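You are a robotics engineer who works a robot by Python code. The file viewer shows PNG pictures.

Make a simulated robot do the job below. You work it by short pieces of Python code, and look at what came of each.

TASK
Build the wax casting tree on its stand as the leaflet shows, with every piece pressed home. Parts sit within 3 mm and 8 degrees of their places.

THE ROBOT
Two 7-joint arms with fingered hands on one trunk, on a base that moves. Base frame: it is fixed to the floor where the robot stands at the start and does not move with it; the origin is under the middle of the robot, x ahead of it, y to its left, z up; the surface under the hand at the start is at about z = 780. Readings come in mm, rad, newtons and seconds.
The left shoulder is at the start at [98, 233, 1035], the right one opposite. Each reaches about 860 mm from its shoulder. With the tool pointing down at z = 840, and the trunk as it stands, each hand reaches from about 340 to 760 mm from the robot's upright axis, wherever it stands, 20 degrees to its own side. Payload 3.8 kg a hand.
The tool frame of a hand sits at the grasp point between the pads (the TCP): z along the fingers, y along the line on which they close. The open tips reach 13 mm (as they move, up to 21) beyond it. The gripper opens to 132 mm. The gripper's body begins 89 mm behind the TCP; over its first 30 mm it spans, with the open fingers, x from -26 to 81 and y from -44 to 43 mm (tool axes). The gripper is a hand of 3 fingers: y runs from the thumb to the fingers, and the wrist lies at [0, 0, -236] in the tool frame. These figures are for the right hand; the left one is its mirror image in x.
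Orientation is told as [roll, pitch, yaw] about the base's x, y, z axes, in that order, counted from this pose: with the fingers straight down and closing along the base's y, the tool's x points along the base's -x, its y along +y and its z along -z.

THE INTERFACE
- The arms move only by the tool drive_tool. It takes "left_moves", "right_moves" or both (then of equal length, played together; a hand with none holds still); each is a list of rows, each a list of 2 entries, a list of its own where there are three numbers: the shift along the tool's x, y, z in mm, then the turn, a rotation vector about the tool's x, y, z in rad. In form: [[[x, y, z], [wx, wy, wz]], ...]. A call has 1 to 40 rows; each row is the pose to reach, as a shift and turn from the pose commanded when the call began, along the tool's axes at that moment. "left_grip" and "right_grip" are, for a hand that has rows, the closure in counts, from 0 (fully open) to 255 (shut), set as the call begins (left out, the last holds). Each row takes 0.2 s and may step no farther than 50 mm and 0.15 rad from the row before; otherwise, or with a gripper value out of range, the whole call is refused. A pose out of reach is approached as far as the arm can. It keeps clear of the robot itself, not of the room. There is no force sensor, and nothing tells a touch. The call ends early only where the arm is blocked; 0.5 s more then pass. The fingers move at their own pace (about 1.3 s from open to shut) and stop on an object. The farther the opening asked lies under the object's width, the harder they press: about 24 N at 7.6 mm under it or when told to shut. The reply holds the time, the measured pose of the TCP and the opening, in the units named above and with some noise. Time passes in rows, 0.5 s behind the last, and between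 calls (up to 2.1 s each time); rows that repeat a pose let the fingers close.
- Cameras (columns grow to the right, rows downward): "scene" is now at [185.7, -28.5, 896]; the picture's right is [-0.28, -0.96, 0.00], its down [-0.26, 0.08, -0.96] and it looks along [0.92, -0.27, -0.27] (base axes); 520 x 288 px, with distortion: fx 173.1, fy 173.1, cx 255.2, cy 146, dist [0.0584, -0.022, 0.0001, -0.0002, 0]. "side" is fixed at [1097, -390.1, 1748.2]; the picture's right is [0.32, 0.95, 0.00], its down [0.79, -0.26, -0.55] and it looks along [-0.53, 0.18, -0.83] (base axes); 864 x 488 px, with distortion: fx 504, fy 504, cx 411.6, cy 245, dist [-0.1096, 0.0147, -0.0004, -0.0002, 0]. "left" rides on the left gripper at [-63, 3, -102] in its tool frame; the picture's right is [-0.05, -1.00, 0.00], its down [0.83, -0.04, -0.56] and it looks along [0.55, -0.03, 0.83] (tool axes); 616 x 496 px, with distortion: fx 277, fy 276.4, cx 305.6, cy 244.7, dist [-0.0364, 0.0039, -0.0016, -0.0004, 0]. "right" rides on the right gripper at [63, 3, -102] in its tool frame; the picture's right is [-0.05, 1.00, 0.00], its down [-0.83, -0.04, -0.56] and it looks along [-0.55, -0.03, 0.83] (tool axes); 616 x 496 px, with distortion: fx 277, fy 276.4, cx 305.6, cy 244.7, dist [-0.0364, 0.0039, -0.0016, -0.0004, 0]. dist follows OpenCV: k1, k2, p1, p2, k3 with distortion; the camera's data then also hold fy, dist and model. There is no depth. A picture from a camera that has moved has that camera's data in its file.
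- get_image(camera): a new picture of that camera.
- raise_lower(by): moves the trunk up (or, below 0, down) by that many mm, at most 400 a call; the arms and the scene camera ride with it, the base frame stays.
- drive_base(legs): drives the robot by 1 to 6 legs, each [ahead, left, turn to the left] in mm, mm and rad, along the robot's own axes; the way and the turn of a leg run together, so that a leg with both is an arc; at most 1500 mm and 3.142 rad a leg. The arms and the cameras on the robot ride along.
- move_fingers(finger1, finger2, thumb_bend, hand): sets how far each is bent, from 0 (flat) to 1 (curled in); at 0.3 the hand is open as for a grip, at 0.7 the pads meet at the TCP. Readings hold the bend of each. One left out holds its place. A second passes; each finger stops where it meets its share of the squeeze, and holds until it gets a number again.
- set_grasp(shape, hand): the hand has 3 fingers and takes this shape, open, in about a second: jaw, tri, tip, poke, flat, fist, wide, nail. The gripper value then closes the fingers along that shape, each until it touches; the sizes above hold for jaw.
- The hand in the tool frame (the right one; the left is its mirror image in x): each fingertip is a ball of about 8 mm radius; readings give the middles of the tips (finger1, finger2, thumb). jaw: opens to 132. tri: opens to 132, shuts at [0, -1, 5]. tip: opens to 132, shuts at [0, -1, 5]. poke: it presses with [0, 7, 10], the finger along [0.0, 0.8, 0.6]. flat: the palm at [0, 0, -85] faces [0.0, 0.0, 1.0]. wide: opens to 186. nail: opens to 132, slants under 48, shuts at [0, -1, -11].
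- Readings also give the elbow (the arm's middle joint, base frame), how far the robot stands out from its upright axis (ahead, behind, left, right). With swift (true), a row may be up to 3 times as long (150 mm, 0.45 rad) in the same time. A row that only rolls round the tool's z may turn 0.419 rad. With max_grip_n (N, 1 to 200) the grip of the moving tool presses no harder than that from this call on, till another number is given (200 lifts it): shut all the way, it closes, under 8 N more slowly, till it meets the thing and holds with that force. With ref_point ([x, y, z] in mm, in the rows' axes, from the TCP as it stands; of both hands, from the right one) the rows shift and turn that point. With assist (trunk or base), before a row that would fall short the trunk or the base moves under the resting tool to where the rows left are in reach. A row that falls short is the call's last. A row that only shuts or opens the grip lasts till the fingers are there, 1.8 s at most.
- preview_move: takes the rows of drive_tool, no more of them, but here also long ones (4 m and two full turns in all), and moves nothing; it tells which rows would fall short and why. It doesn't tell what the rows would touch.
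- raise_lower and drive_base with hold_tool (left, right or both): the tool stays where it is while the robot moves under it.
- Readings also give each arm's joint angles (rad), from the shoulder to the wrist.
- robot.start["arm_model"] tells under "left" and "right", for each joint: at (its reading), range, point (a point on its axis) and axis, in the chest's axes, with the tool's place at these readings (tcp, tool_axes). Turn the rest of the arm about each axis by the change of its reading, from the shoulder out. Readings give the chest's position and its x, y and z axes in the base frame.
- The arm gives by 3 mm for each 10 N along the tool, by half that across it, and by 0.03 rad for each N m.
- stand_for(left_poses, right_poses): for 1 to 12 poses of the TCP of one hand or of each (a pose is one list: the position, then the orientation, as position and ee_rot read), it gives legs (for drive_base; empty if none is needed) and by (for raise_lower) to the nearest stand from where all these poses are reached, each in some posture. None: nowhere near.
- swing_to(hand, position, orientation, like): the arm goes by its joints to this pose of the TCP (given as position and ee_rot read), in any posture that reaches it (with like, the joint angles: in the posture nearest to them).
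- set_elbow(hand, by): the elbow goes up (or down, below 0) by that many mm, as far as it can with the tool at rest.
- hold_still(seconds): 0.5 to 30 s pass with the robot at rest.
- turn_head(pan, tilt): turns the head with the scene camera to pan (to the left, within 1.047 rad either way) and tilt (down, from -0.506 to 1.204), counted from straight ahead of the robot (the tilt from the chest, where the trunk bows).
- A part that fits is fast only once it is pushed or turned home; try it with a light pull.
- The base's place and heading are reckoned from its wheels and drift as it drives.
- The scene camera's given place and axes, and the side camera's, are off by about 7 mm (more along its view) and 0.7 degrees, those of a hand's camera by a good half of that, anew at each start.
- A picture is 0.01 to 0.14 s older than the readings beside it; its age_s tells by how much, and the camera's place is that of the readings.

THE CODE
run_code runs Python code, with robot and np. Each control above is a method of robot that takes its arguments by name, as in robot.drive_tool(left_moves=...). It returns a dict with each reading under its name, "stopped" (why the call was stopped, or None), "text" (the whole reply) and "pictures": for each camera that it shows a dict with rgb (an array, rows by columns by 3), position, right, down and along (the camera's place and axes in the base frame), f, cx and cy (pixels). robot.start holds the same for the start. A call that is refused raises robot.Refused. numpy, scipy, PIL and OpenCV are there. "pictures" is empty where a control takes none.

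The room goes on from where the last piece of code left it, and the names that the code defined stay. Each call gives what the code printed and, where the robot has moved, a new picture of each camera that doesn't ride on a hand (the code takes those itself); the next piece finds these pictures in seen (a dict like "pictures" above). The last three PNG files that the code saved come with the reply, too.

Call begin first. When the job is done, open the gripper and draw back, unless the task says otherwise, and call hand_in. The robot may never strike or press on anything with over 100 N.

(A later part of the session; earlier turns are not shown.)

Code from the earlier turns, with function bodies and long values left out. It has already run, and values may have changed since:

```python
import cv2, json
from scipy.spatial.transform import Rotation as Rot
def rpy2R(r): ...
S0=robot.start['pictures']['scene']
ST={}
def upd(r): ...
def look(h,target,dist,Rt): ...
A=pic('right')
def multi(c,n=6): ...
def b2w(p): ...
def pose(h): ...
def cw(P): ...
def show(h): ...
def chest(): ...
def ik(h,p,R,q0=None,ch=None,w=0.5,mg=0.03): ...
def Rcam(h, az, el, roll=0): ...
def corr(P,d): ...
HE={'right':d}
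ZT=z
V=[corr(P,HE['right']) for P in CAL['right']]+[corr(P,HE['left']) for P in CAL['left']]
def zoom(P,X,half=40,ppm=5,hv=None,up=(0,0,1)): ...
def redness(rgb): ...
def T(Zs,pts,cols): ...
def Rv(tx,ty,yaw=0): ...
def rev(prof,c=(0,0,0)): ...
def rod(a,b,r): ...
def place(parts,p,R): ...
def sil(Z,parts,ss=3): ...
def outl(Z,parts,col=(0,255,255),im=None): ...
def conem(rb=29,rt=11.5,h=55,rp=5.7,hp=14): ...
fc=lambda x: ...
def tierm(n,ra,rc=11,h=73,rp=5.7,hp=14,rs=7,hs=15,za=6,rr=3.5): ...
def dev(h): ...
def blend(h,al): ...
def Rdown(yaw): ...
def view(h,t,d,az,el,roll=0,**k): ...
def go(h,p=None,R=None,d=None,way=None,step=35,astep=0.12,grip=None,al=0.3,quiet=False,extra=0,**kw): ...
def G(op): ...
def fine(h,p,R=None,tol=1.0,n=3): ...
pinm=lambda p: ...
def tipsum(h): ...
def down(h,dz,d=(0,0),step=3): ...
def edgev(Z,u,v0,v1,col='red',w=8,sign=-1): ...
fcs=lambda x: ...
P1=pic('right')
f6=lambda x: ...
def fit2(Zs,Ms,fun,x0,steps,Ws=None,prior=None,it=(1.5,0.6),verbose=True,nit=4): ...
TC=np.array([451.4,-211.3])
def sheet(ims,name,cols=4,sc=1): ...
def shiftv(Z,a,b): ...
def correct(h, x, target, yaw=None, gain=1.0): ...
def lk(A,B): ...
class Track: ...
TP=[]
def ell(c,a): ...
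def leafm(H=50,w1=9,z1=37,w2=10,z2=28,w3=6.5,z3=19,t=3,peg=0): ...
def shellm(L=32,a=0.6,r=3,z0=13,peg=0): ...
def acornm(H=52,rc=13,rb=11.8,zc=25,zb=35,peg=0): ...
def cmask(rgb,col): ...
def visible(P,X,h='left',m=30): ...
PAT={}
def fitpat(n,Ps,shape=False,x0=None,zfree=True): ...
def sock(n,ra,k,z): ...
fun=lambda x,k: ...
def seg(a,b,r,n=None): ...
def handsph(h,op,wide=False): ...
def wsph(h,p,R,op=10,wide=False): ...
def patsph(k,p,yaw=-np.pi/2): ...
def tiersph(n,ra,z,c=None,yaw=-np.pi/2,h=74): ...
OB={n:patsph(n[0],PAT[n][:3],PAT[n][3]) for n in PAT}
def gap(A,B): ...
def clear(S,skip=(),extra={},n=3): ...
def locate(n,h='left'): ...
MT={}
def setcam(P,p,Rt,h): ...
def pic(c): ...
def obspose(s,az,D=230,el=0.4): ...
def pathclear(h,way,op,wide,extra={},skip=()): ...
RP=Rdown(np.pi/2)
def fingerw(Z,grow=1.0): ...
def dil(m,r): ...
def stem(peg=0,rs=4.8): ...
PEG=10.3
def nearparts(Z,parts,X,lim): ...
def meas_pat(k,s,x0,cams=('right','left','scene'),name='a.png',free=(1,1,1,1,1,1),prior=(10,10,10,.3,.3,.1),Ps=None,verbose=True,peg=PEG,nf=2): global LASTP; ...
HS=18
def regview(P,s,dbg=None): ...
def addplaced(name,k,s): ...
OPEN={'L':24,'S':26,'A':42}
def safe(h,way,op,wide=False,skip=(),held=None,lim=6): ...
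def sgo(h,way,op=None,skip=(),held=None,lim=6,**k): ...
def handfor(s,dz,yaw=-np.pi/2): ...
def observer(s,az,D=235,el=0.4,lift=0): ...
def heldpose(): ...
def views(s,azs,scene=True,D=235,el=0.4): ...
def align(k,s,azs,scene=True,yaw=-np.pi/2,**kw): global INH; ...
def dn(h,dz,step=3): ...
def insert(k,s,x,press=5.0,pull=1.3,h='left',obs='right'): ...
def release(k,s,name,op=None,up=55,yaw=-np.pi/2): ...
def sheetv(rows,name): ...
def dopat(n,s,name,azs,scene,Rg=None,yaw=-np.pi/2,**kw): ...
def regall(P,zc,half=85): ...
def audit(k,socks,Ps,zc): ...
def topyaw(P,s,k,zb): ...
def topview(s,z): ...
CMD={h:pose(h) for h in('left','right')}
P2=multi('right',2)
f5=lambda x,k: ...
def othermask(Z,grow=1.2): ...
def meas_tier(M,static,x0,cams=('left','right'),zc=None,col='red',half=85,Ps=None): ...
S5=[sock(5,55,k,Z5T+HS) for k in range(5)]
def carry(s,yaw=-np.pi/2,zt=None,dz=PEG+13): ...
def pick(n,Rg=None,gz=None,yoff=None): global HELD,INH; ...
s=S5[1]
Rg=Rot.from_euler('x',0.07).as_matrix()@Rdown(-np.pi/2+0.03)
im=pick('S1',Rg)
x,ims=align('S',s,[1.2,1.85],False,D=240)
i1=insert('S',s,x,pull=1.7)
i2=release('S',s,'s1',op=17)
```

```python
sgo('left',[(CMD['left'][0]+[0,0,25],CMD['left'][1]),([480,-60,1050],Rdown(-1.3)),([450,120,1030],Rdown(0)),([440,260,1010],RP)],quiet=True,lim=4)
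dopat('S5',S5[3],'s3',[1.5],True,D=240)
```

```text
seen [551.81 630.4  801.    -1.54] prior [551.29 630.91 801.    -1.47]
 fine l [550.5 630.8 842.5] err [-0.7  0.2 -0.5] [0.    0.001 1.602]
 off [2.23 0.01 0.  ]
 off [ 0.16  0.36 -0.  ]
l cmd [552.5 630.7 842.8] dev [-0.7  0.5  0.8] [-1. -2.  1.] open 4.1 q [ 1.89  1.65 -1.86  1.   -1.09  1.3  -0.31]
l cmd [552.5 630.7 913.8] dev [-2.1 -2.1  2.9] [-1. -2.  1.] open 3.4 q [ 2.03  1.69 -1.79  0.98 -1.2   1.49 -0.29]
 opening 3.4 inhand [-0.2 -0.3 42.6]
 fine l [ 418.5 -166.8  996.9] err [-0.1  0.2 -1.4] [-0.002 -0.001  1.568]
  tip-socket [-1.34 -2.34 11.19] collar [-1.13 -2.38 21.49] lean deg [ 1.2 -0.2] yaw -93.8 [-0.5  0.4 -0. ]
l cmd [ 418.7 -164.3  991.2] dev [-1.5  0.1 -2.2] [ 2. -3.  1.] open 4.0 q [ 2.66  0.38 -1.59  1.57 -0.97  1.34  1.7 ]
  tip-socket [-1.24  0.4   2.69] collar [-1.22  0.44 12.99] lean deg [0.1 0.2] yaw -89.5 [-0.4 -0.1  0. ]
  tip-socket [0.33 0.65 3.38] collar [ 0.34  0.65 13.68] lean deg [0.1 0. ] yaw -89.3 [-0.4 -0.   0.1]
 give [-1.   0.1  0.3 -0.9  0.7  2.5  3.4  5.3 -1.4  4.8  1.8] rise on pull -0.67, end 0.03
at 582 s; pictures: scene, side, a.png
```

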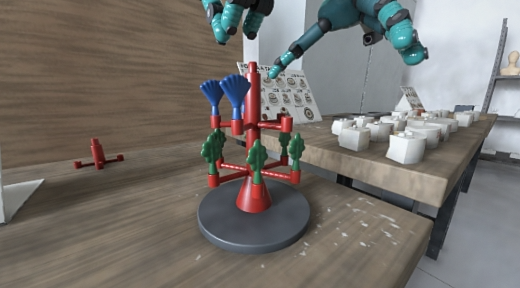

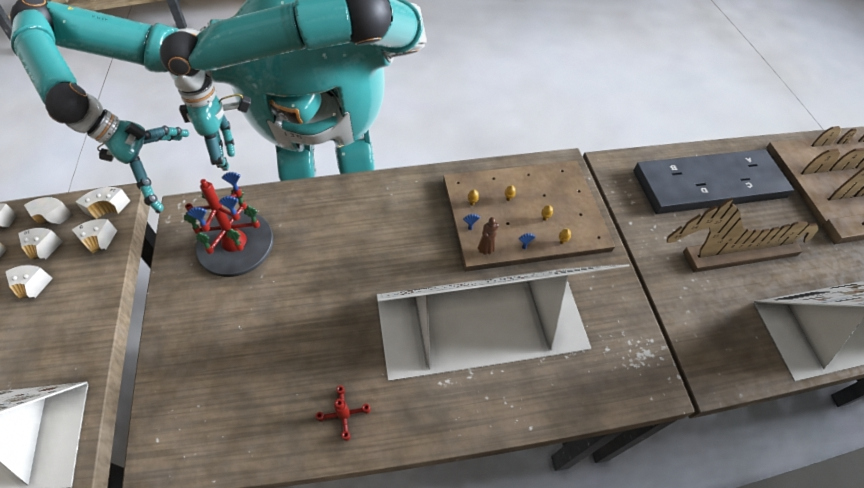

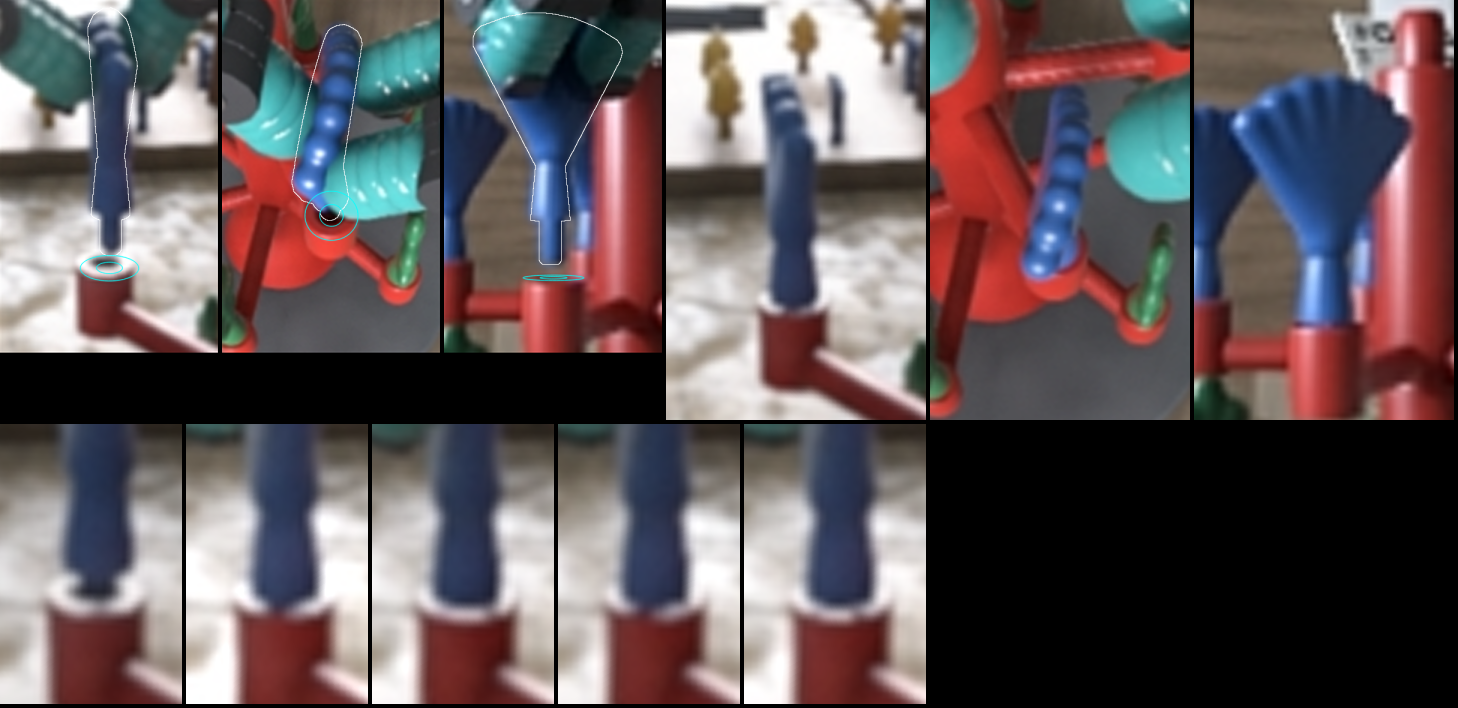

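```python
dopat('S4',S5[0],'s0',[1.3],True,D=230)
FP=[P for P in TP if visible(P,[560,360,860],m=10)];print(len(FP))
ZF=[zoom(P,[560,360,865],45,4,hv=75) for P in [TP[0],TP[3],TP[5],cw(corr(A,HE['right']))]]+[zoom(cw(corr(S0,HE['scene'])),[560,360,865],45,4,hv=75)]
sheet([z['rgb'] for z in ZF],'b.png',5)
```

```text
seen [557.03 450.66 801.    -1.54] prior [556.46 451.23 801.    -1.47]
 fine l [556.1 450.9 843. ] err [-0.3 -0.   0. ] [ 0.    -0.001  1.603]
 off [ 1.45 -0.03  0.  ]
 off [-0.06  0.05  0.  ]
l cmd [557.3 450.9 843. ] dev [ 0.3  0.9 -0.6] [1. 0. 2.] open 3.0 q [ 2.08  1.69 -1.88  1.64 -1.31  1.24  0.34]
l cmd [557.3 450.9 914. ] dev [ 0.1  1.3 -0.8] [ 1. -1.  2.] open 3.0 q [ 2.17  1.73 -1.78  1.62 -1.29  1.44  0.33]
 opening 3.0 inhand [ 0.1 -0.6 41.4]
Traceback (most recent call last):
  File "code54", line 8, in dopat
    k=n[0];im=pick(n,Rg);observer(s,azs[0],lift=25,**kw);carry(s,yaw)
                                                         ~~~~~^^^^^^^
  File "code67", line 10, in carry
    sgo('left',way,held=HELD,quiet=True,step=40,lim=4);sgo('left',[(q,Rq)],held=HELD,lim=2,step=10,quiet=True);fine('left',q,Rq,tol=1.5,n=1)
    ~~~^^^^^^^^^^^^^^^^^^^^^^^^^^^^^^^^^^^^^^^^^^^^^^^
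  File "code52", line 17, in sgo
    w=safe(h,way,ST[h+'_opening'] if op is None else op,ST[h+'_shape']=='wide',skip,held,lim);return go(h,way=way,**k)
  File "code52", line 14, in safe
    if w[1]<lim:raise RuntimeError('too close %s'%(w,))
                ^^^^^^^^^^^^^^^^^^^^^^^^^^^^^^^^^^^^^^^
RuntimeError: too close ('t5', 2, array([ 451., -209., 1059.]))
at 595 s; pictures: scene, side
```

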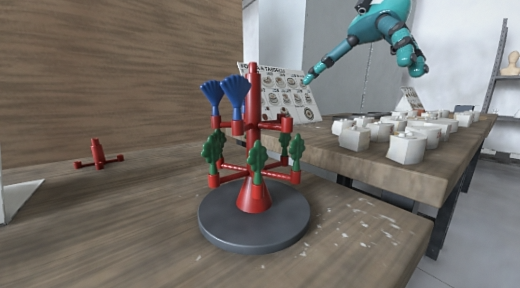

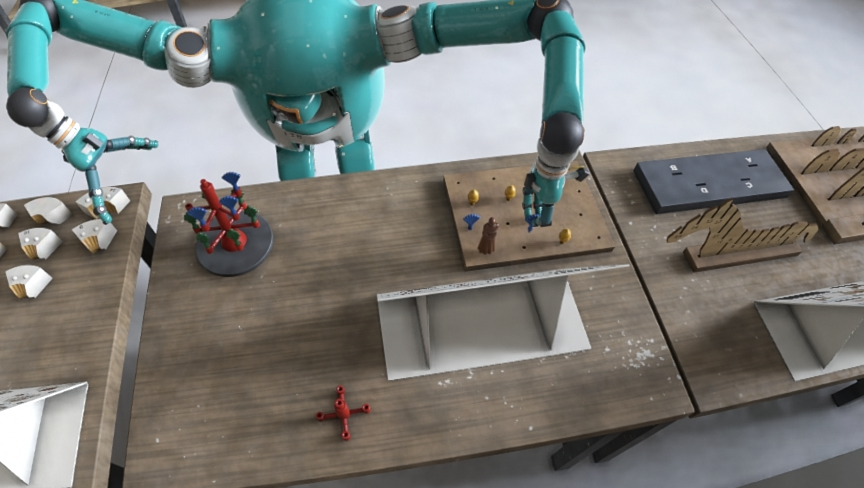

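```python
def carry(s,yaw=-np.pi/2,zt=None,dz=PEG+13):
    p,R=CMD['left'];q,Rq=handfor(s,dz,yaw);zt=zt or max(q[2]+68,985);xs=q[0] if abs(q[0]-TC[0])>30 or q[1]>TC[1]+30 else TC[0]-45
    way=[(p*[1,1,0]+[0,0,985],R),([min(p[0],470),p[1],995],R),([440,min(p[1],290),1000],R),([xs,q[1]+170,zt],Rq),([xs,q[1],zt],Rq),([q[0],q[1],zt-10],Rq),(q+[0,0,18],Rq)]
    sgo('left',way,held=HELD,quiet=True,step=40,lim=4);sgo('left',[(q,Rq)],held=HELD,lim=2,step=10,quiet=True);fine('left',q,Rq,tol=1.5,n=1)
def finish(k,s,name,azs,scene,yaw=-np.pi/2,op=None,zb=0,**kw):
    x,ims=align(k,s,azs,scene,yaw,**kw);sheet(ims,'a.png',5);x[2]+=zb
    i1=insert(k,s,x,pull=1.7);i2=release(k,s,name,op)
    sheetv([[cv2.resize(i,None,fx=.6,fy=.6,interpolation=cv2.INTER_AREA) for i in ims]+i2,i1],'a.png')
s=S5[0];carry(s);finish('S',s,'s0',[1.3],True,zb=0.8,D=230)
ZF=[zoom(P,[560,360,865],45,4,hv=75) for P in [TP[0],TP[3],TP[5],cw(corr(A,HE['right']))]]+[zoom(cw(corr(S0,HE['scene'])),[560,360,865],45,4,hv=75)]
sheet([z['rgb'] for z in ZF],'b.png',5)
```

```text
fine l [ 450.4 -267.3  998.3] err [-0.4 -1.   1.2] [-0.001  0.001  1.573]
  tip-socket [ 0.85 -3.04 12.37] collar [ 1.01 -2.88 22.66] lean deg [0.9 0.9] yaw -89.7 [ 0.9  0.6 -2. ]
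l cmd [ 449.2 -265.   989.5] dev [ 0.  -0.8  0.5] [-3.  2.  4.] open 2.7 q [ 2.62 -0.   -1.55  0.9  -0.98  1.54  1.42]
  tip-socket [-1.09 -0.59  5.58] collar [-1.22 -0.34 15.88] lean deg [-0.7  1.4] yaw -89.6 [ 0.3  0.4 -1.2]
l cmd [ 450.9 -265.6  988.5] dev [-0.7  0.2  0.2] [3. 4. 3.] open 2.7 q [ 2.62 -0.04 -1.55  0.83 -0.97  1.58  1.37]
  tip-socket [0.64 1.34 3.81] collar [ 0.67  1.15 14.11] lean deg [ 0.2 -1.1] yaw -88.8 [ 0.8  0.3 -1.6]
  tip-socket [-0.15 -0.56  3.73] collar [-0.09 -0.68 14.02] lean deg [ 0.3 -0.7] yaw -89.0 [ 0.7  0.9 -1.7]
 give [ 0.2  0.6  1.3  1.3  4.   5.5 -0.7  5.6  0.8] rise on pull -0.04, end -0.03
at 613 s; pictures: scene, side, a.png, b.png
```

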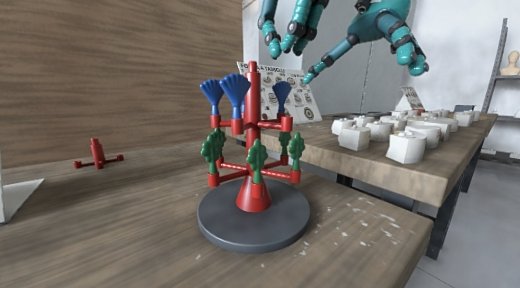

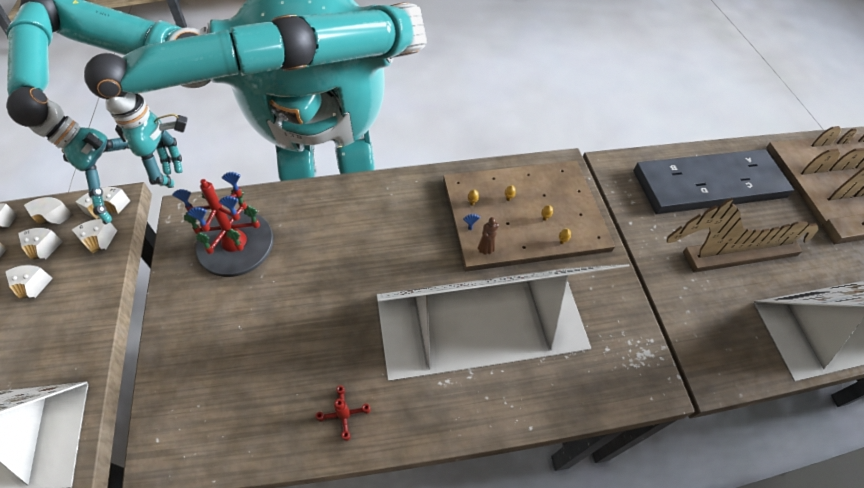

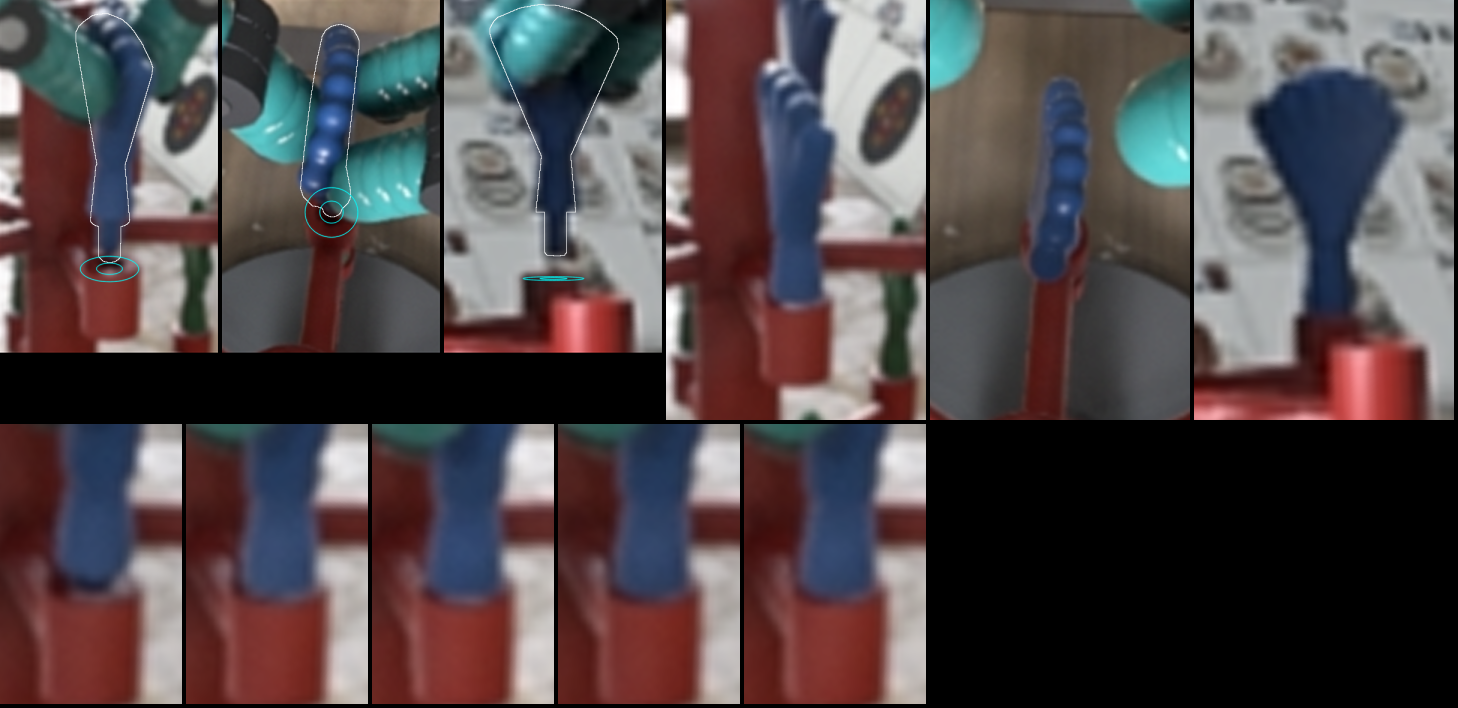

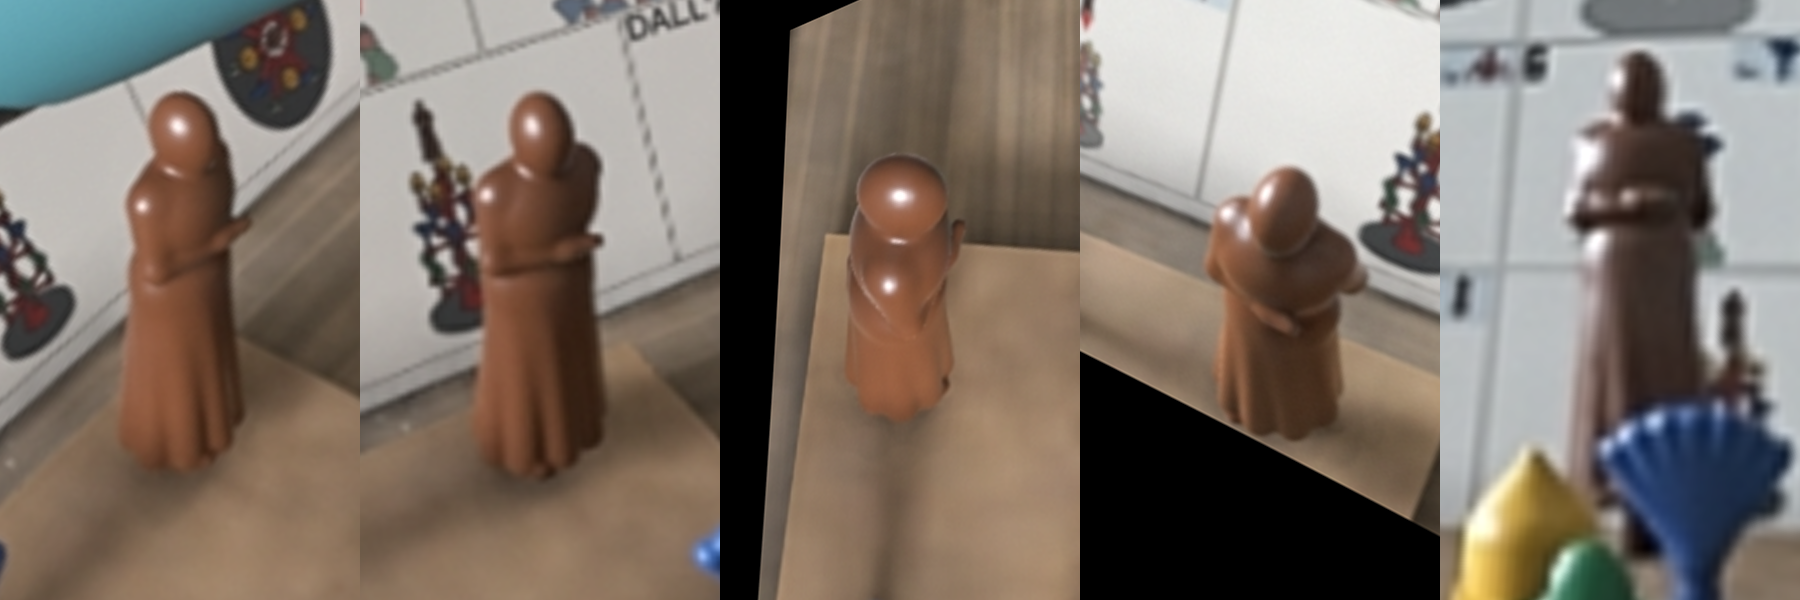

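```python
FH=T(ZF,[(183,128),(541,126),(902,192)],5)
T(ZF,[(141,203),(490,193),(890,286)],5)
OB['F']=patsph('F',[FH[0],FH[1],801])
s=S5[4]
for lean in(0.2,0.3,0.4):
    Rg=Rot.from_euler('x',lean).as_matrix()@Rdown(np.pi/2);p=s+[0,0,37]-5*Rg[:,2]
    q,e=ik('left',p,Rg,[2.5,0.1,-1.3,0.8,-1.2,1.7,1.5]);q2,e2=ik('left',p+[0,0,90],Rg,q)
    pp=PAT['S3'][:3]+[0,0,37]-5*Rg[:,2];q3,e3=ik('left',pp,Rg,[1.84,1.74,-1.5,2.1,-1.45,1.3,0.77])
    print(lean,round(e),round(e2),q2.round(2),clear(wsph('left',p,Rg,16),n=2),round(e3),q3.round(2),[clear(wsph('left',pp+[0,0,z],Rg,22),['S3'],n=1) for z in(0,30,60,90)])
    for az in(1.35,):
        po,Rt=obspose(s,az,240);print('   ',az,round(ik('right',po,Rt)[1]),clear(wsph('right',po,Rt,0,True),extra={'h':np.r_[wsph('left',p,Rg),wsph('left',p+[0,0,50],Rg),wsph('left',p+[0,0,90],Rg)]},n=2))
```

```text
[559.5 359.9 917.8] res [0.3 0.2 0.1]
[560.6 373.  903.7] res [0.7 0.6 0.4]
0.2 0 0 [ 2.66 -0.03 -1.27  0.86 -1.11  1.92  1.52] [('t5', 10), ('s0', 17)] 0 [ 1.88  1.63 -1.52  2.16 -1.6   1.46  0.95] [[('F', 3)], [('F', 5)], [('F', 16)], [('F', 30)]]
    1.35 0 [('s0', 76), ('h', 84)]
0.3 0 0 [ 2.76 -0.13 -1.46  0.66 -0.96  1.98  1.38] [('t5', 11), ('s0', 16)] 0 [ 1.9   1.57 -1.54  2.17 -1.66  1.55  1.03] [[('F', 7)], [('F', 8)], [('F', 17)], [('F', 31)]]
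    1.35 0 [('h', 69), ('s0', 76)]
0.4 0 5 [ 2.94 -0.27 -2.03  0.47 -0.43  1.98  1.16] [('t5', 13), ('s0', 14)] 0 [ 1.92  1.5  -1.57  2.18 -1.71  1.63  1.11] [[('F', 11)], [('F', 12)], [('F', 18)], [('F', 31)]]
    1.35 0 [('h', 47), ('s0', 76)]
at 613 s; pictures: none, as the robot has not moved
```

```python
Rg=Rot.from_euler('x',0.3).as_matrix()@Rdown(np.pi/2+0.02)
sgo('left',[(CMD['left'][0]+[0,0,15],CMD['left'][1]),([440,-100,1050],RP)],quiet=True,lim=4)
OPEN['S']=22
im=pick('S3',Rg);sheet([im],'b.png');observer(s,1.35,D=240,lift=10)
carry(s,zt=1054);finish('S',s,'s4',[1.35],True,zb=0.8,D=240,op=17)
```

```text
seen [490.76 336.68 801.    -1.54] prior [489.96 339.41 801.    -1.49]
 fine l [490.7 336.6 843.1] err [ 0.7 -0.   0.3] [-0.003 -0.301  1.588]
 off [-1.4  -0.57 -0.  ]
 off [ 0.04 -0.49 -0.  ]
l cmd [489.2 336.2 842.9] dev [0.4 0.3 0.5] [-0. -2. -2.] open 3.7 q [ 2.16  1.55 -1.87  2.17 -1.63  1.44  1.06]
l cmd [489.2 336.2 913.9] dev [-0.2  1.6 -0.7] [-0. -2. -2.] open 3.9 q [ 2.33  1.61 -1.83  2.16 -1.49  1.59  0.99]
 opening 3.9 inhand [10.9 -0.9 41. ]
 fine l [ 397.9 -229.6  997.5] err [ 0.   0.4 -0.6] [-0.006 -0.296  1.554]
  tip-socket [-1.26 -2.4  11.06] collar [-1.13 -2.02 21.35] lean deg [0.7 2.1] yaw -92.3 [ 0.7 -0.6 -1.2]
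l cmd [ 397.  -229.4  990.9] dev [ 0.6 -0.6 -0.6] [-1.  2.  2.] open 3.9 q [ 2.7  -0.14 -1.59  0.82 -0.91  1.82  1.48]
  tip-socket [-0.57  0.08  3.82] collar [-0.47 -0.03 14.12] lean deg [ 0.6 -0.6] yaw -89.7 [ 0.2 -0.3 -0.5]
 give [-1.2  0.5 -2.5 -1.9  1.4  3.1  4.1 -0.9  4.1  0.5] rise on pull -0.03, end -0.17
at 642 s; pictures: scene, side, b.png, a.png
```

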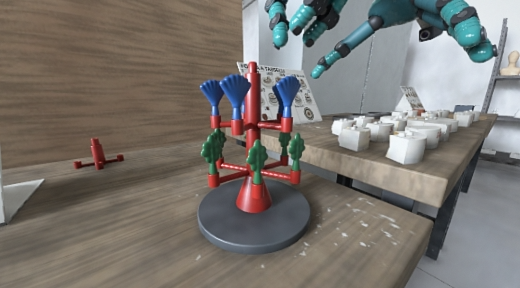

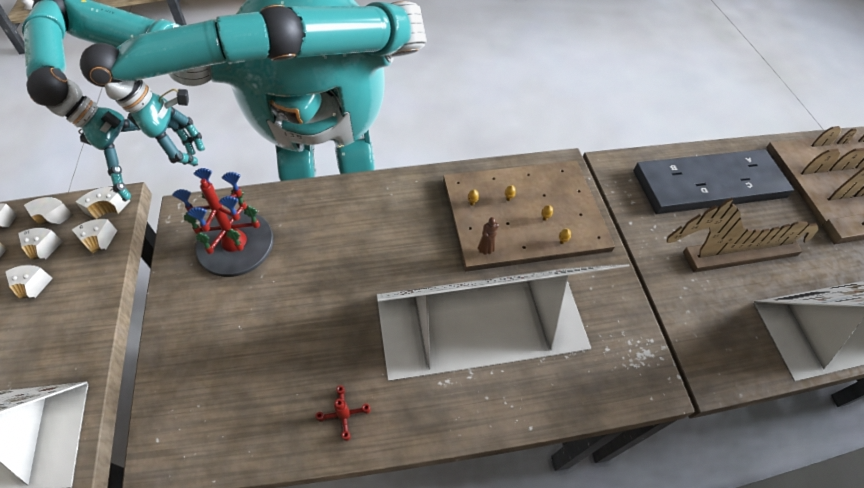

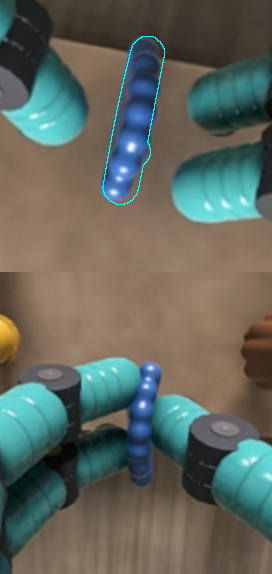

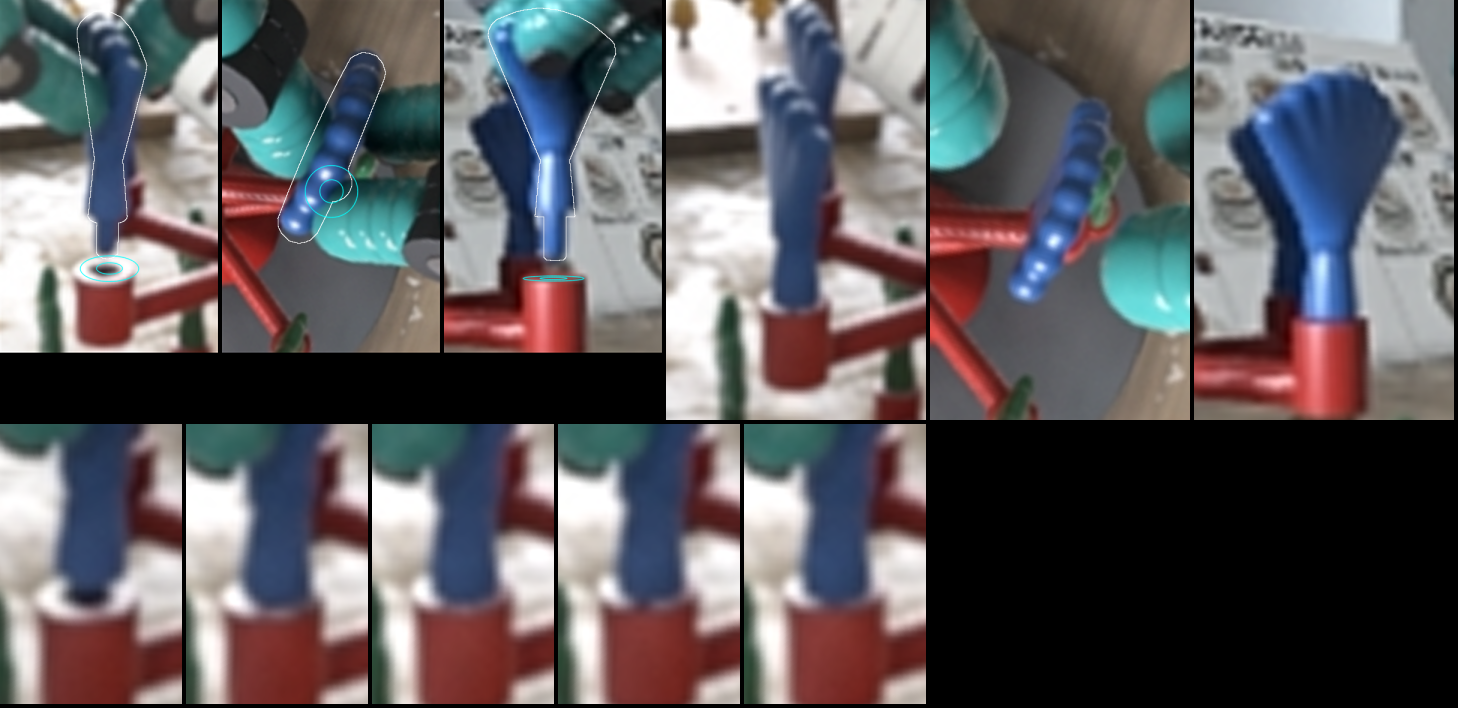

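```python
TV=[multi('right',2)]
sgo('left',[(CMD['left'][0]+[0,0,15],CMD['left'][1]),([420,-100,1055],RP)],quiet=True,lim=3,grip=G(17));TV.append(multi('left',2))
Rt=Rcam('left',-1.8,0.35);sgo('left',[([450,-40,1050],Rt),(look('left',[*TC,955],250,Rt),Rt)],quiet=True,grip=G(125),op=125);TV.append(multi('left',2))
TV.append(multi('scene',2))
sgo('left',[([450,60,1050],Rt),([420,300,1060],Rdown(1.2))],quiet=True)
ims=audit('S',S5,TV,935)
sgo('right',[(CMD['right'][0]+[0,0,50],CMD['right'][1])],quiet=True);upd(robot.set_grasp(shape='jaw',hand='right'));i2=[]
for k in(0,1,2,3,4):
    s=S5[k];p=np.array([s[0],s[1],1155])-RP@MT['right'][0]
    sgo('right',[(p,RP)],quiet=True,extra=1,grip=G(70));P=multi('right',2);a,im=topyaw(P,s,'S',42);i2.append(im);print(k,a)
sheetv([[cv2.resize(i,None,fx=.8,fy=.8,interpolation=cv2.INTER_AREA) for i in ims],i2],'a.png')
```

```text
0 off [-0.  -0.1 -1.9] lean [-3.6 -0.7] yaw -89.2
1 off [ 1.1  2.4 -1.7] lean [-3.6 -1.7] yaw -92.2
2 off [ 1.   0.1 -1. ] lean [-3.3  2.5] yaw -89.6
3 off [-1.1 -0.2 -1.6] lean [0.4 0.2] yaw -95.2
4 off [ 0.2 -1.1 -1. ] lean [-1.6  1.1] yaw -91.2
0 -90.39717075751607
1 -89.65025315847366
2 -88.43912685298017
3 -88.80040443166352
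4 -88.62301839124005
at 656 s; pictures: scene, side, a.png
```

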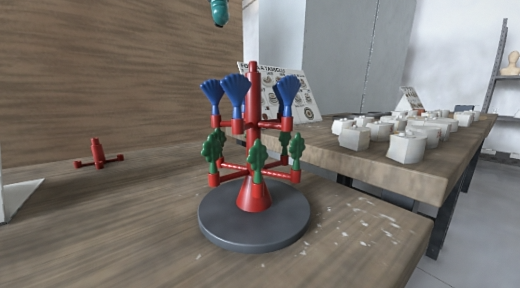

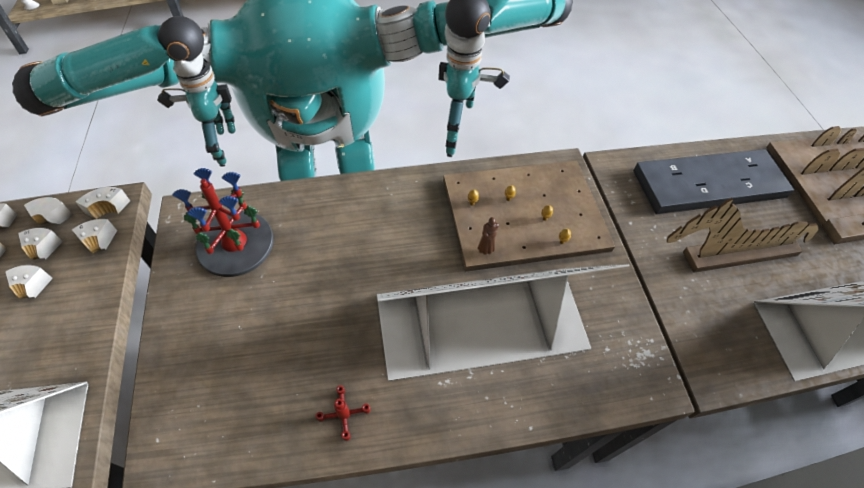

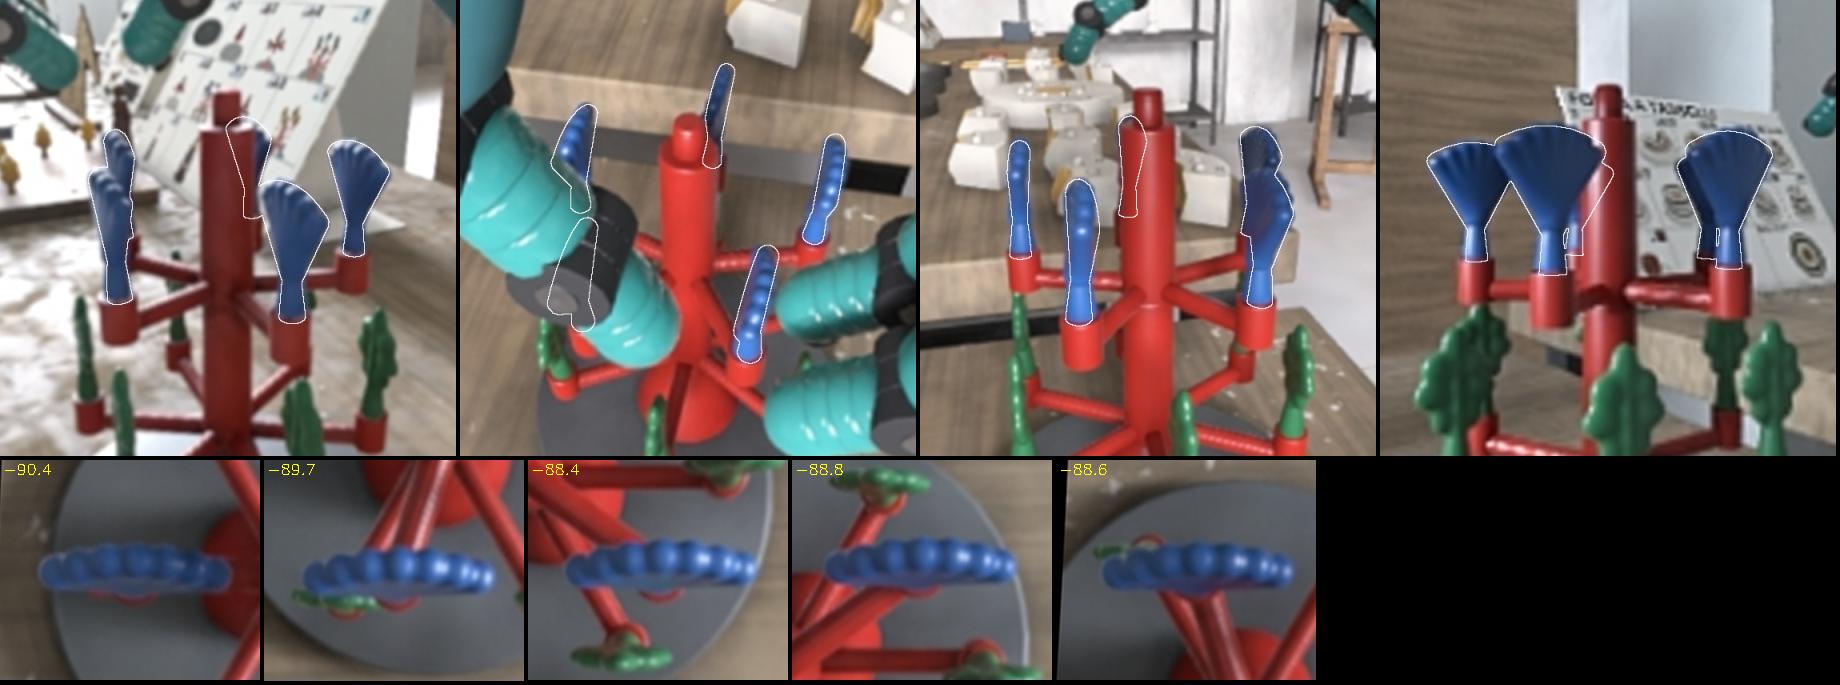

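```python
def t4m(ra=44,h=74,rt=7.1,ht=16): 
    P=tierm(4,ra,11.3,h,rt,ht,7.1,HS,4.4,4.2);P[1:3]=rev([(rt,h,rt,h+ht)]);return P
Z4=[zoom(P,[875,20,815],70,2.5) for P in(V[5],V[13],V[6],P1,P2,V[7])]
sheet([z['rgb'] for z in Z4],'a.png',6)
c,Rc=chest();print(c)
for dx,dy in((0,230),(40,230),(60,200)):
  for th in(0.3,0.45,0.6):
    Rg=rpy2R([0,-th,0.05]);ch=(c+[dx,dy,0],Rc);q,e=ik('right',np.array([873,20,838.]),Rg,[2.1,.8,-1.3,1.,1.6,-1.4,-.6],ch)
    q2,e2=ik('right',np.array([*TC,1075.]),rpy2R([0,-th,0]),[2.2,1.45,-1.2,2.2,2.0,-1.5,-.3],(c+[-15,0,70],Rot.from_euler('y',-.1).as_matrix()@Rc))
    print(dx,dy,th,round(e),q.round(2),round(e2),q2.round(2))
```

```text
[ 106.752  -14.082 1080.1  ]
0 230 0.3 19 [ 1.96  0.46 -1.34  0.19  1.57 -1.15 -1.46] 0 [ 2.16  1.5  -1.26  2.4   1.8  -1.53 -0.18]
0 230 0.45 0 [ 1.93  0.56 -1.36  0.41  1.52 -1.06 -1.32] 2 [ 1.52  1.21 -0.44  2.48  1.6  -1.98 -0.05]
0 230 0.6 0 [ 1.88  0.75 -1.42  0.84  1.35 -0.9  -1.  ] 25 [ 1.53  1.21 -0.45  2.48  1.53 -1.98 -0.07]
40 230 0.3 0 [ 1.93  0.63 -1.37  0.57  1.54 -1.23 -1.25] 0 [ 2.16  1.5  -1.26  2.4   1.8  -1.53 -0.18]
40 230 0.45 0 [ 1.9   0.81 -1.41  0.94  1.42 -1.07 -1.  ] 2 [ 1.52  1.21 -0.44  2.48  1.6  -1.98 -0.05]
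40 230 0.6 0 [ 1.86  0.9  -1.44  1.17  1.23 -0.93 -0.78] 25 [ 1.53  1.21 -0.45  2.48  1.53 -1.98 -0.07]
60 200 0.3 0 [ 1.94  0.69 -1.39  0.8   1.51 -1.23 -1.06] 0 [ 2.16  1.5  -1.26  2.4   1.8  -1.53 -0.18]
60 200 0.45 0 [ 1.91  0.82 -1.43  1.08  1.37 -1.09 -0.85] 2 [ 1.52  1.21 -0.44  2.48  1.6  -1.98 -0.05]
60 200 0.6 0 [ 1.87  0.9  -1.44  1.28  1.16 -0.98 -0.65] 25 [ 1.53  1.21 -0.45  2.48  1.53 -1.98 -0.07]
at 656 s; pictures: a.png
```

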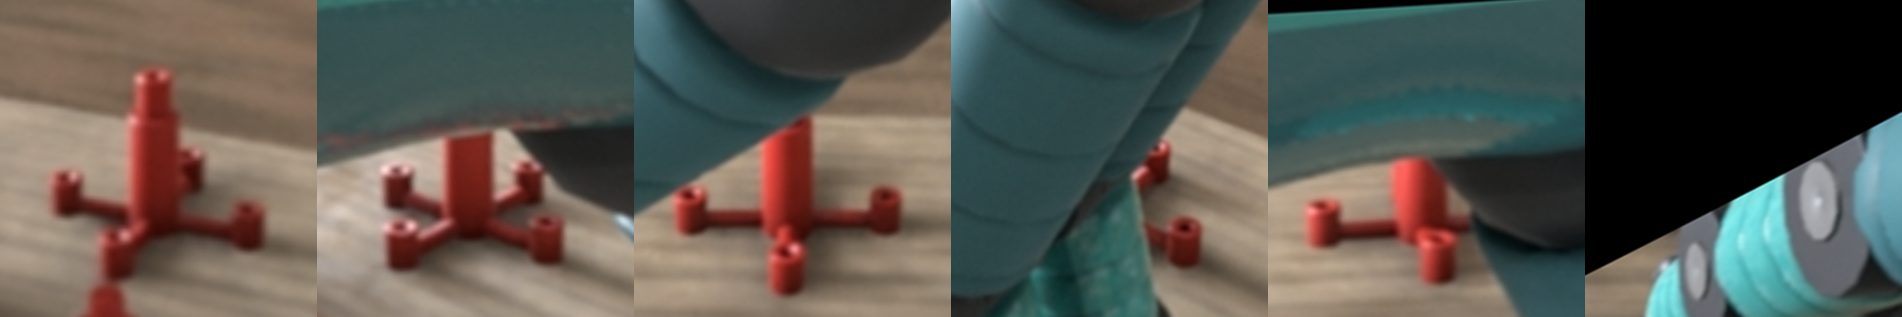

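```python
OB['leaflet']=np.concatenate([seg((625+160*t,y,795+260*t),(625+160*t,530,795+260*t),14) for t in np.linspace(0,1,14) for y in(122,)]+[seg((630,122,780),(825,122,780),12)])
sgo('right',[([450,-110,1085],rpy2R([0,-0.3,0.3]))],quiet=True)
b0=np.array(ST['robot x, y, heading'])
r=upd(robot.drive_base(legs=[[0,210,0],[50,0,0]]));print(r['stopped'],ST['robot x, y, heading'],b2w([*ST['robot x, y, heading'][:2],0]),chest()[0])
CMD={h:pose(h) for h in('left','right')};show('right');show('left')
Rg=rpy2R([0,-0.3,0.05])
sgo('right',[([640,10,1000],Rg),([790,10,930],Rg)],grip=G(60));P1=multi('right',2)
sheet([P1['rgb'],zoom(P1,[875,20,810],70,3.5)['rgb']],'a.png')
```

```text
None [93.2, -114.1, -0.196] [113.451 195.59    0.   ] [ 153.748  193.356 1080.4  ]
right [ 498.8  100.4 1085.8] [ 0.004 -0.295  0.3  ] open 69.5 q [ 2.44  1.22 -1.16  2.19  1.98 -1.62 -0.29] elb [ 423. -213. 1252.]
left [ 467.4  510.7 1061.5] [ 0.001 -0.001  1.206] open 124.1 q [ 2.32  1.81 -1.26  2.15 -1.    1.85  0.57] elb [ 284.  724. 1201.]
r cmd [790.  10. 930.] dev [ 1.6 -0.6 -0.2] [1. 0. 2.] open 59.0 q [ 2.05  1.01 -1.39  1.33  1.54 -1.37 -0.83]
at 665 s; pictures: scene, side, a.png
```

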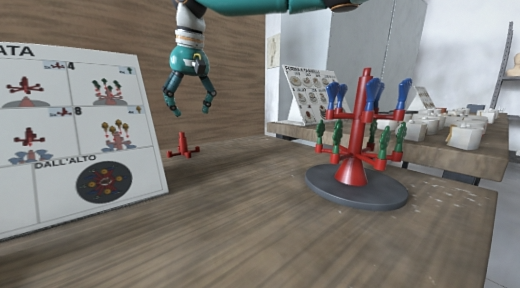

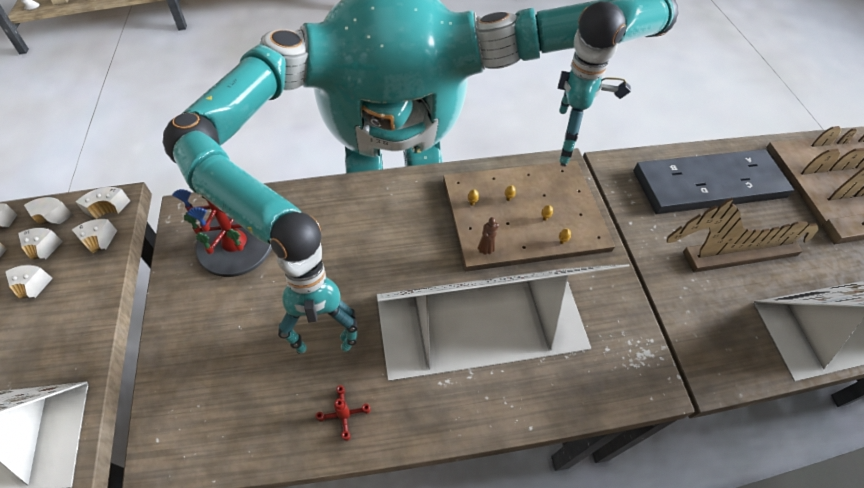

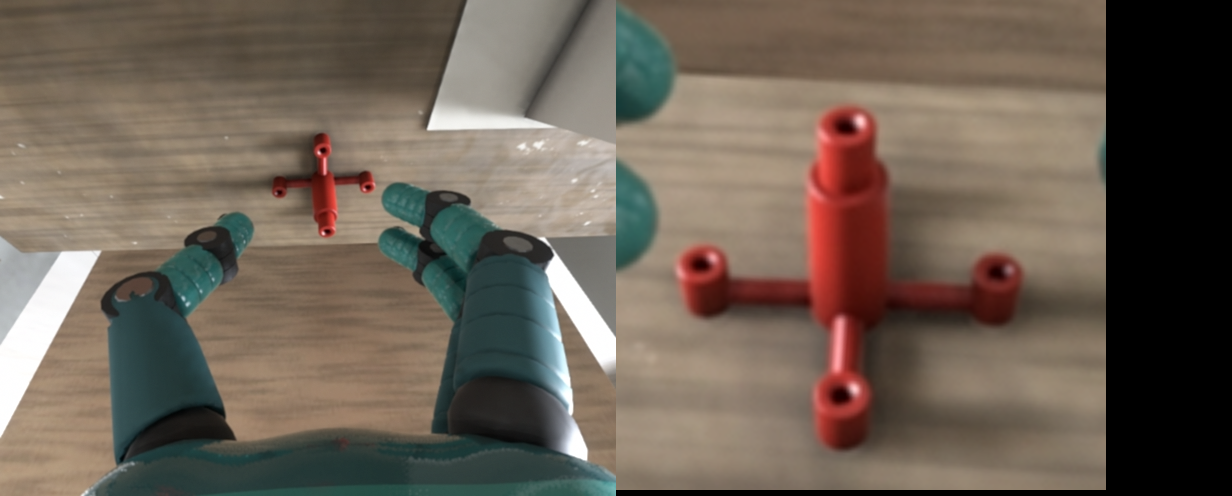

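```python
sgo('right',[([830,-30,890],rpy2R([0,-0.45,0.6]))]);P2=multi('right',2)
sgo('right',[([860,22,890],Rg)]);P3=multi('right',2)
Z4=[zoom(P,[875,22,808],68,2.5) for P in(P1,P2,P3)]
f4=lambda x,k:place(t4m(*x[4:]),x[:3],Rv(0,0,x[3]))
x4=fit2(Z4,[cmask(z['rgb'],'red') for z in Z4],f4,[875,22,ZT+0.3,-1.5,44,56,7.5,18],[.4,.4,.3,.008,.3,.4,.3,.4],[fingerw(z) for z in Z4],it=(3,1.2,.6),nit=5)
sheet([outl(z,f4(x4,0)) for z in Z4],'a.png',3,1.5);print(b2w(ST['right_elbow']))
```

```text
r cmd [830. -30. 890.] dev [-0.4 -0.8 -1.7] [-3. -6. -2.] open 59.0 q [ 1.87  1.09 -1.3   1.21  1.67 -1.1  -1.64]
r cmd [860.  22. 890.] dev [ 1.3  0.1 -1.1] [6. 2. 1.] open 59.0 q [ 2.03  0.74 -1.42  0.81  1.58 -1.29 -1.09]
fit [876.296  22.837 779.457  -1.508  43.709  52.625   6.744  20.7  ] cost 135.71
[ 518.912 -103.616 1115.3  ]
at 667 s; pictures: scene, side, a.png
```

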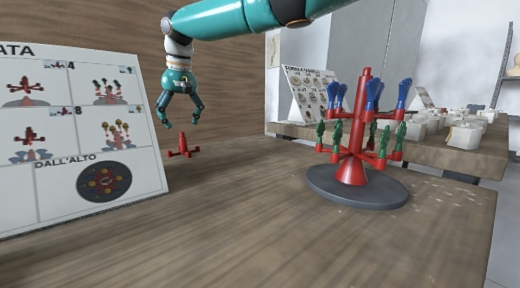

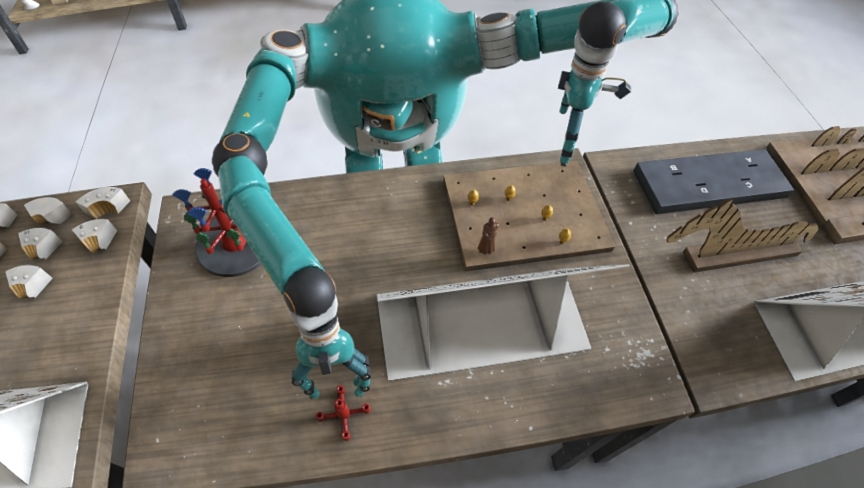

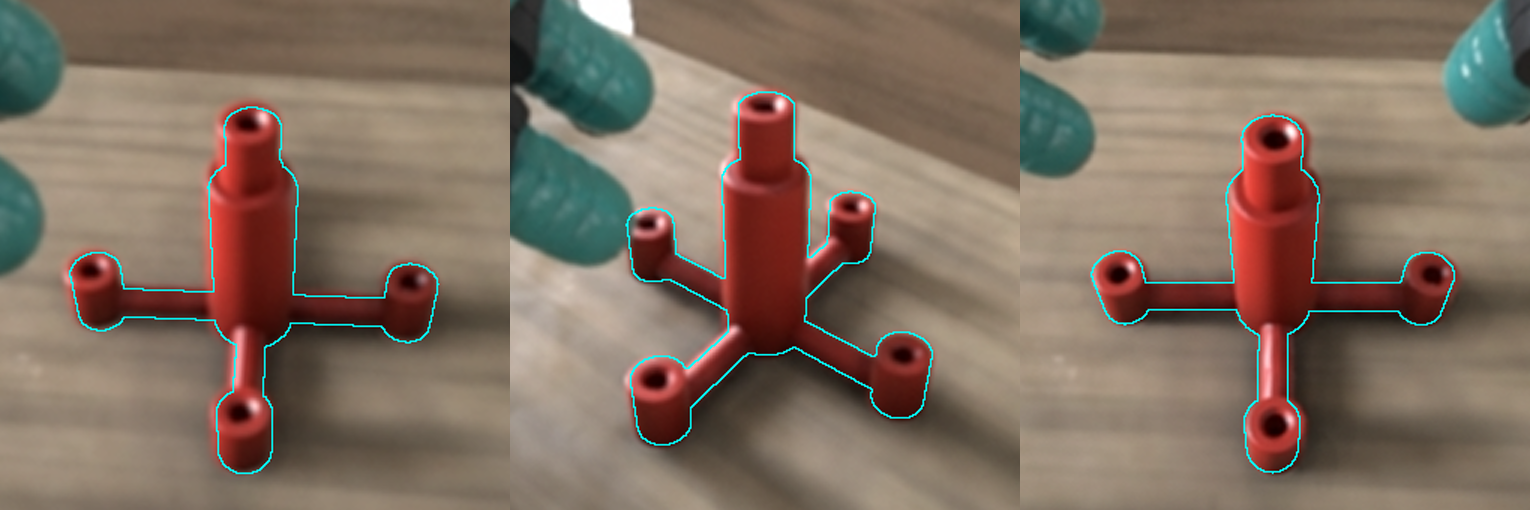

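```python
T4=t4m(44,54,7.1,20)
Rg=rpy2R([0,-0.3,x4[3]+np.pi/2]);tp=np.array([x4[0],x4[1],ZT+41.5])-5*Rg[:,2]-1.7*Rg[:,1]
print(ik('right',tp,Rg))
go('right',way=[(tp+[0,0,50],Rg),(tp,Rg)],step=12,grip=G(38));fine('right',tp,Rg);print(b2w(ST['right_elbow']))
P=multi('right',2);Z=zoom(P,[876,23,808],68,2.5)
x=fit2([Z],[cmask(Z['rgb'],'red')],lambda x,k:place(T4,x[:3],Rv(0,0,x[3])),x4[:4],[.3,.3,0,.006],[fingerw(Z)])
e=np.array([x[0],x[1],ZT+41.5])-5*Rg[:,2]-1.7*Rg[:,1]-pose('right')[0];print(e)
if np.linalg.norm(e[:2])>0.9:go('right',d=e*[.8,.8,0],al=0)
go('right',grip=255,max_grip_n=22,al=0);print(ST['right_fingertips']);Pa=pic('right')
pg,Rm=pose('right');S=tiersph(4,44,ZT,x[:2],x[3],60);HELDR=np.c_[(S[:,:3]-pg)@Rm,S[:,3]];INR=(Rm.T@(x[:3]-pg),Rm.T@Rv(0,0,x[3]))
go('right',d=[0,0,25],step=8,al=0);Pb=pic('right')
sgo('right',[([860,15,900],Rg),([640,0,1000],Rg),([520,80,1090],Rg)],held=HELDR,step=30)
sheet([Pa['rgb'],Pb['rgb'],pic('right')['rgb']],'a.png')
```

```text
(array([ 1.941,  0.634, -1.431,  0.636,  1.572, -1.193, -1.187]), np.float64(0.0013778796646940646))
r cmd [874.9  21.  824.9] dev [ 1.2 -0.4  0.2] [ 1.  1. -0.] open 36.8 q [ 1.93  0.63 -1.4   0.64  1.55 -1.2  -1.19]
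 fine r [874.   20.8 825. ] err [-0.9 -0.3  0.1] [ 0.001 -0.301  0.064]
[ 522.81   -81.033 1075.5  ]
fit [875.738  22.767 779.457  -1.51 ] cost 72.64
[ 0.326  0.224 -0.122]
r cmd [874.3  21.2 824.8] dev [-0.3 -0.7  0.4] [ 2.  1. -0.] open 14.5 q [ 1.93  0.64 -1.41  0.65  1.55 -1.2  -1.18]
[[11.6, 13.5, 5.7], [-11.9, 13.7, 5.1], [-0.3, -14.3, 3.1]]
r cmd [874.3  21.2 849.8] dev [ 0.6 -0.1  0.6] [ 1. -1. -0.] open 14.5 q [ 1.97  0.66 -1.39  0.66  1.55 -1.24 -1.18]
r cmd [ 520.   80. 1090.] dev [0.2 1.7 0.2] [-1. -3.  0.] open 14.3 q [ 2.47  1.22 -1.21  2.13  1.95 -1.68 -0.13]
at 677 s; pictures: scene, side, a.png
```

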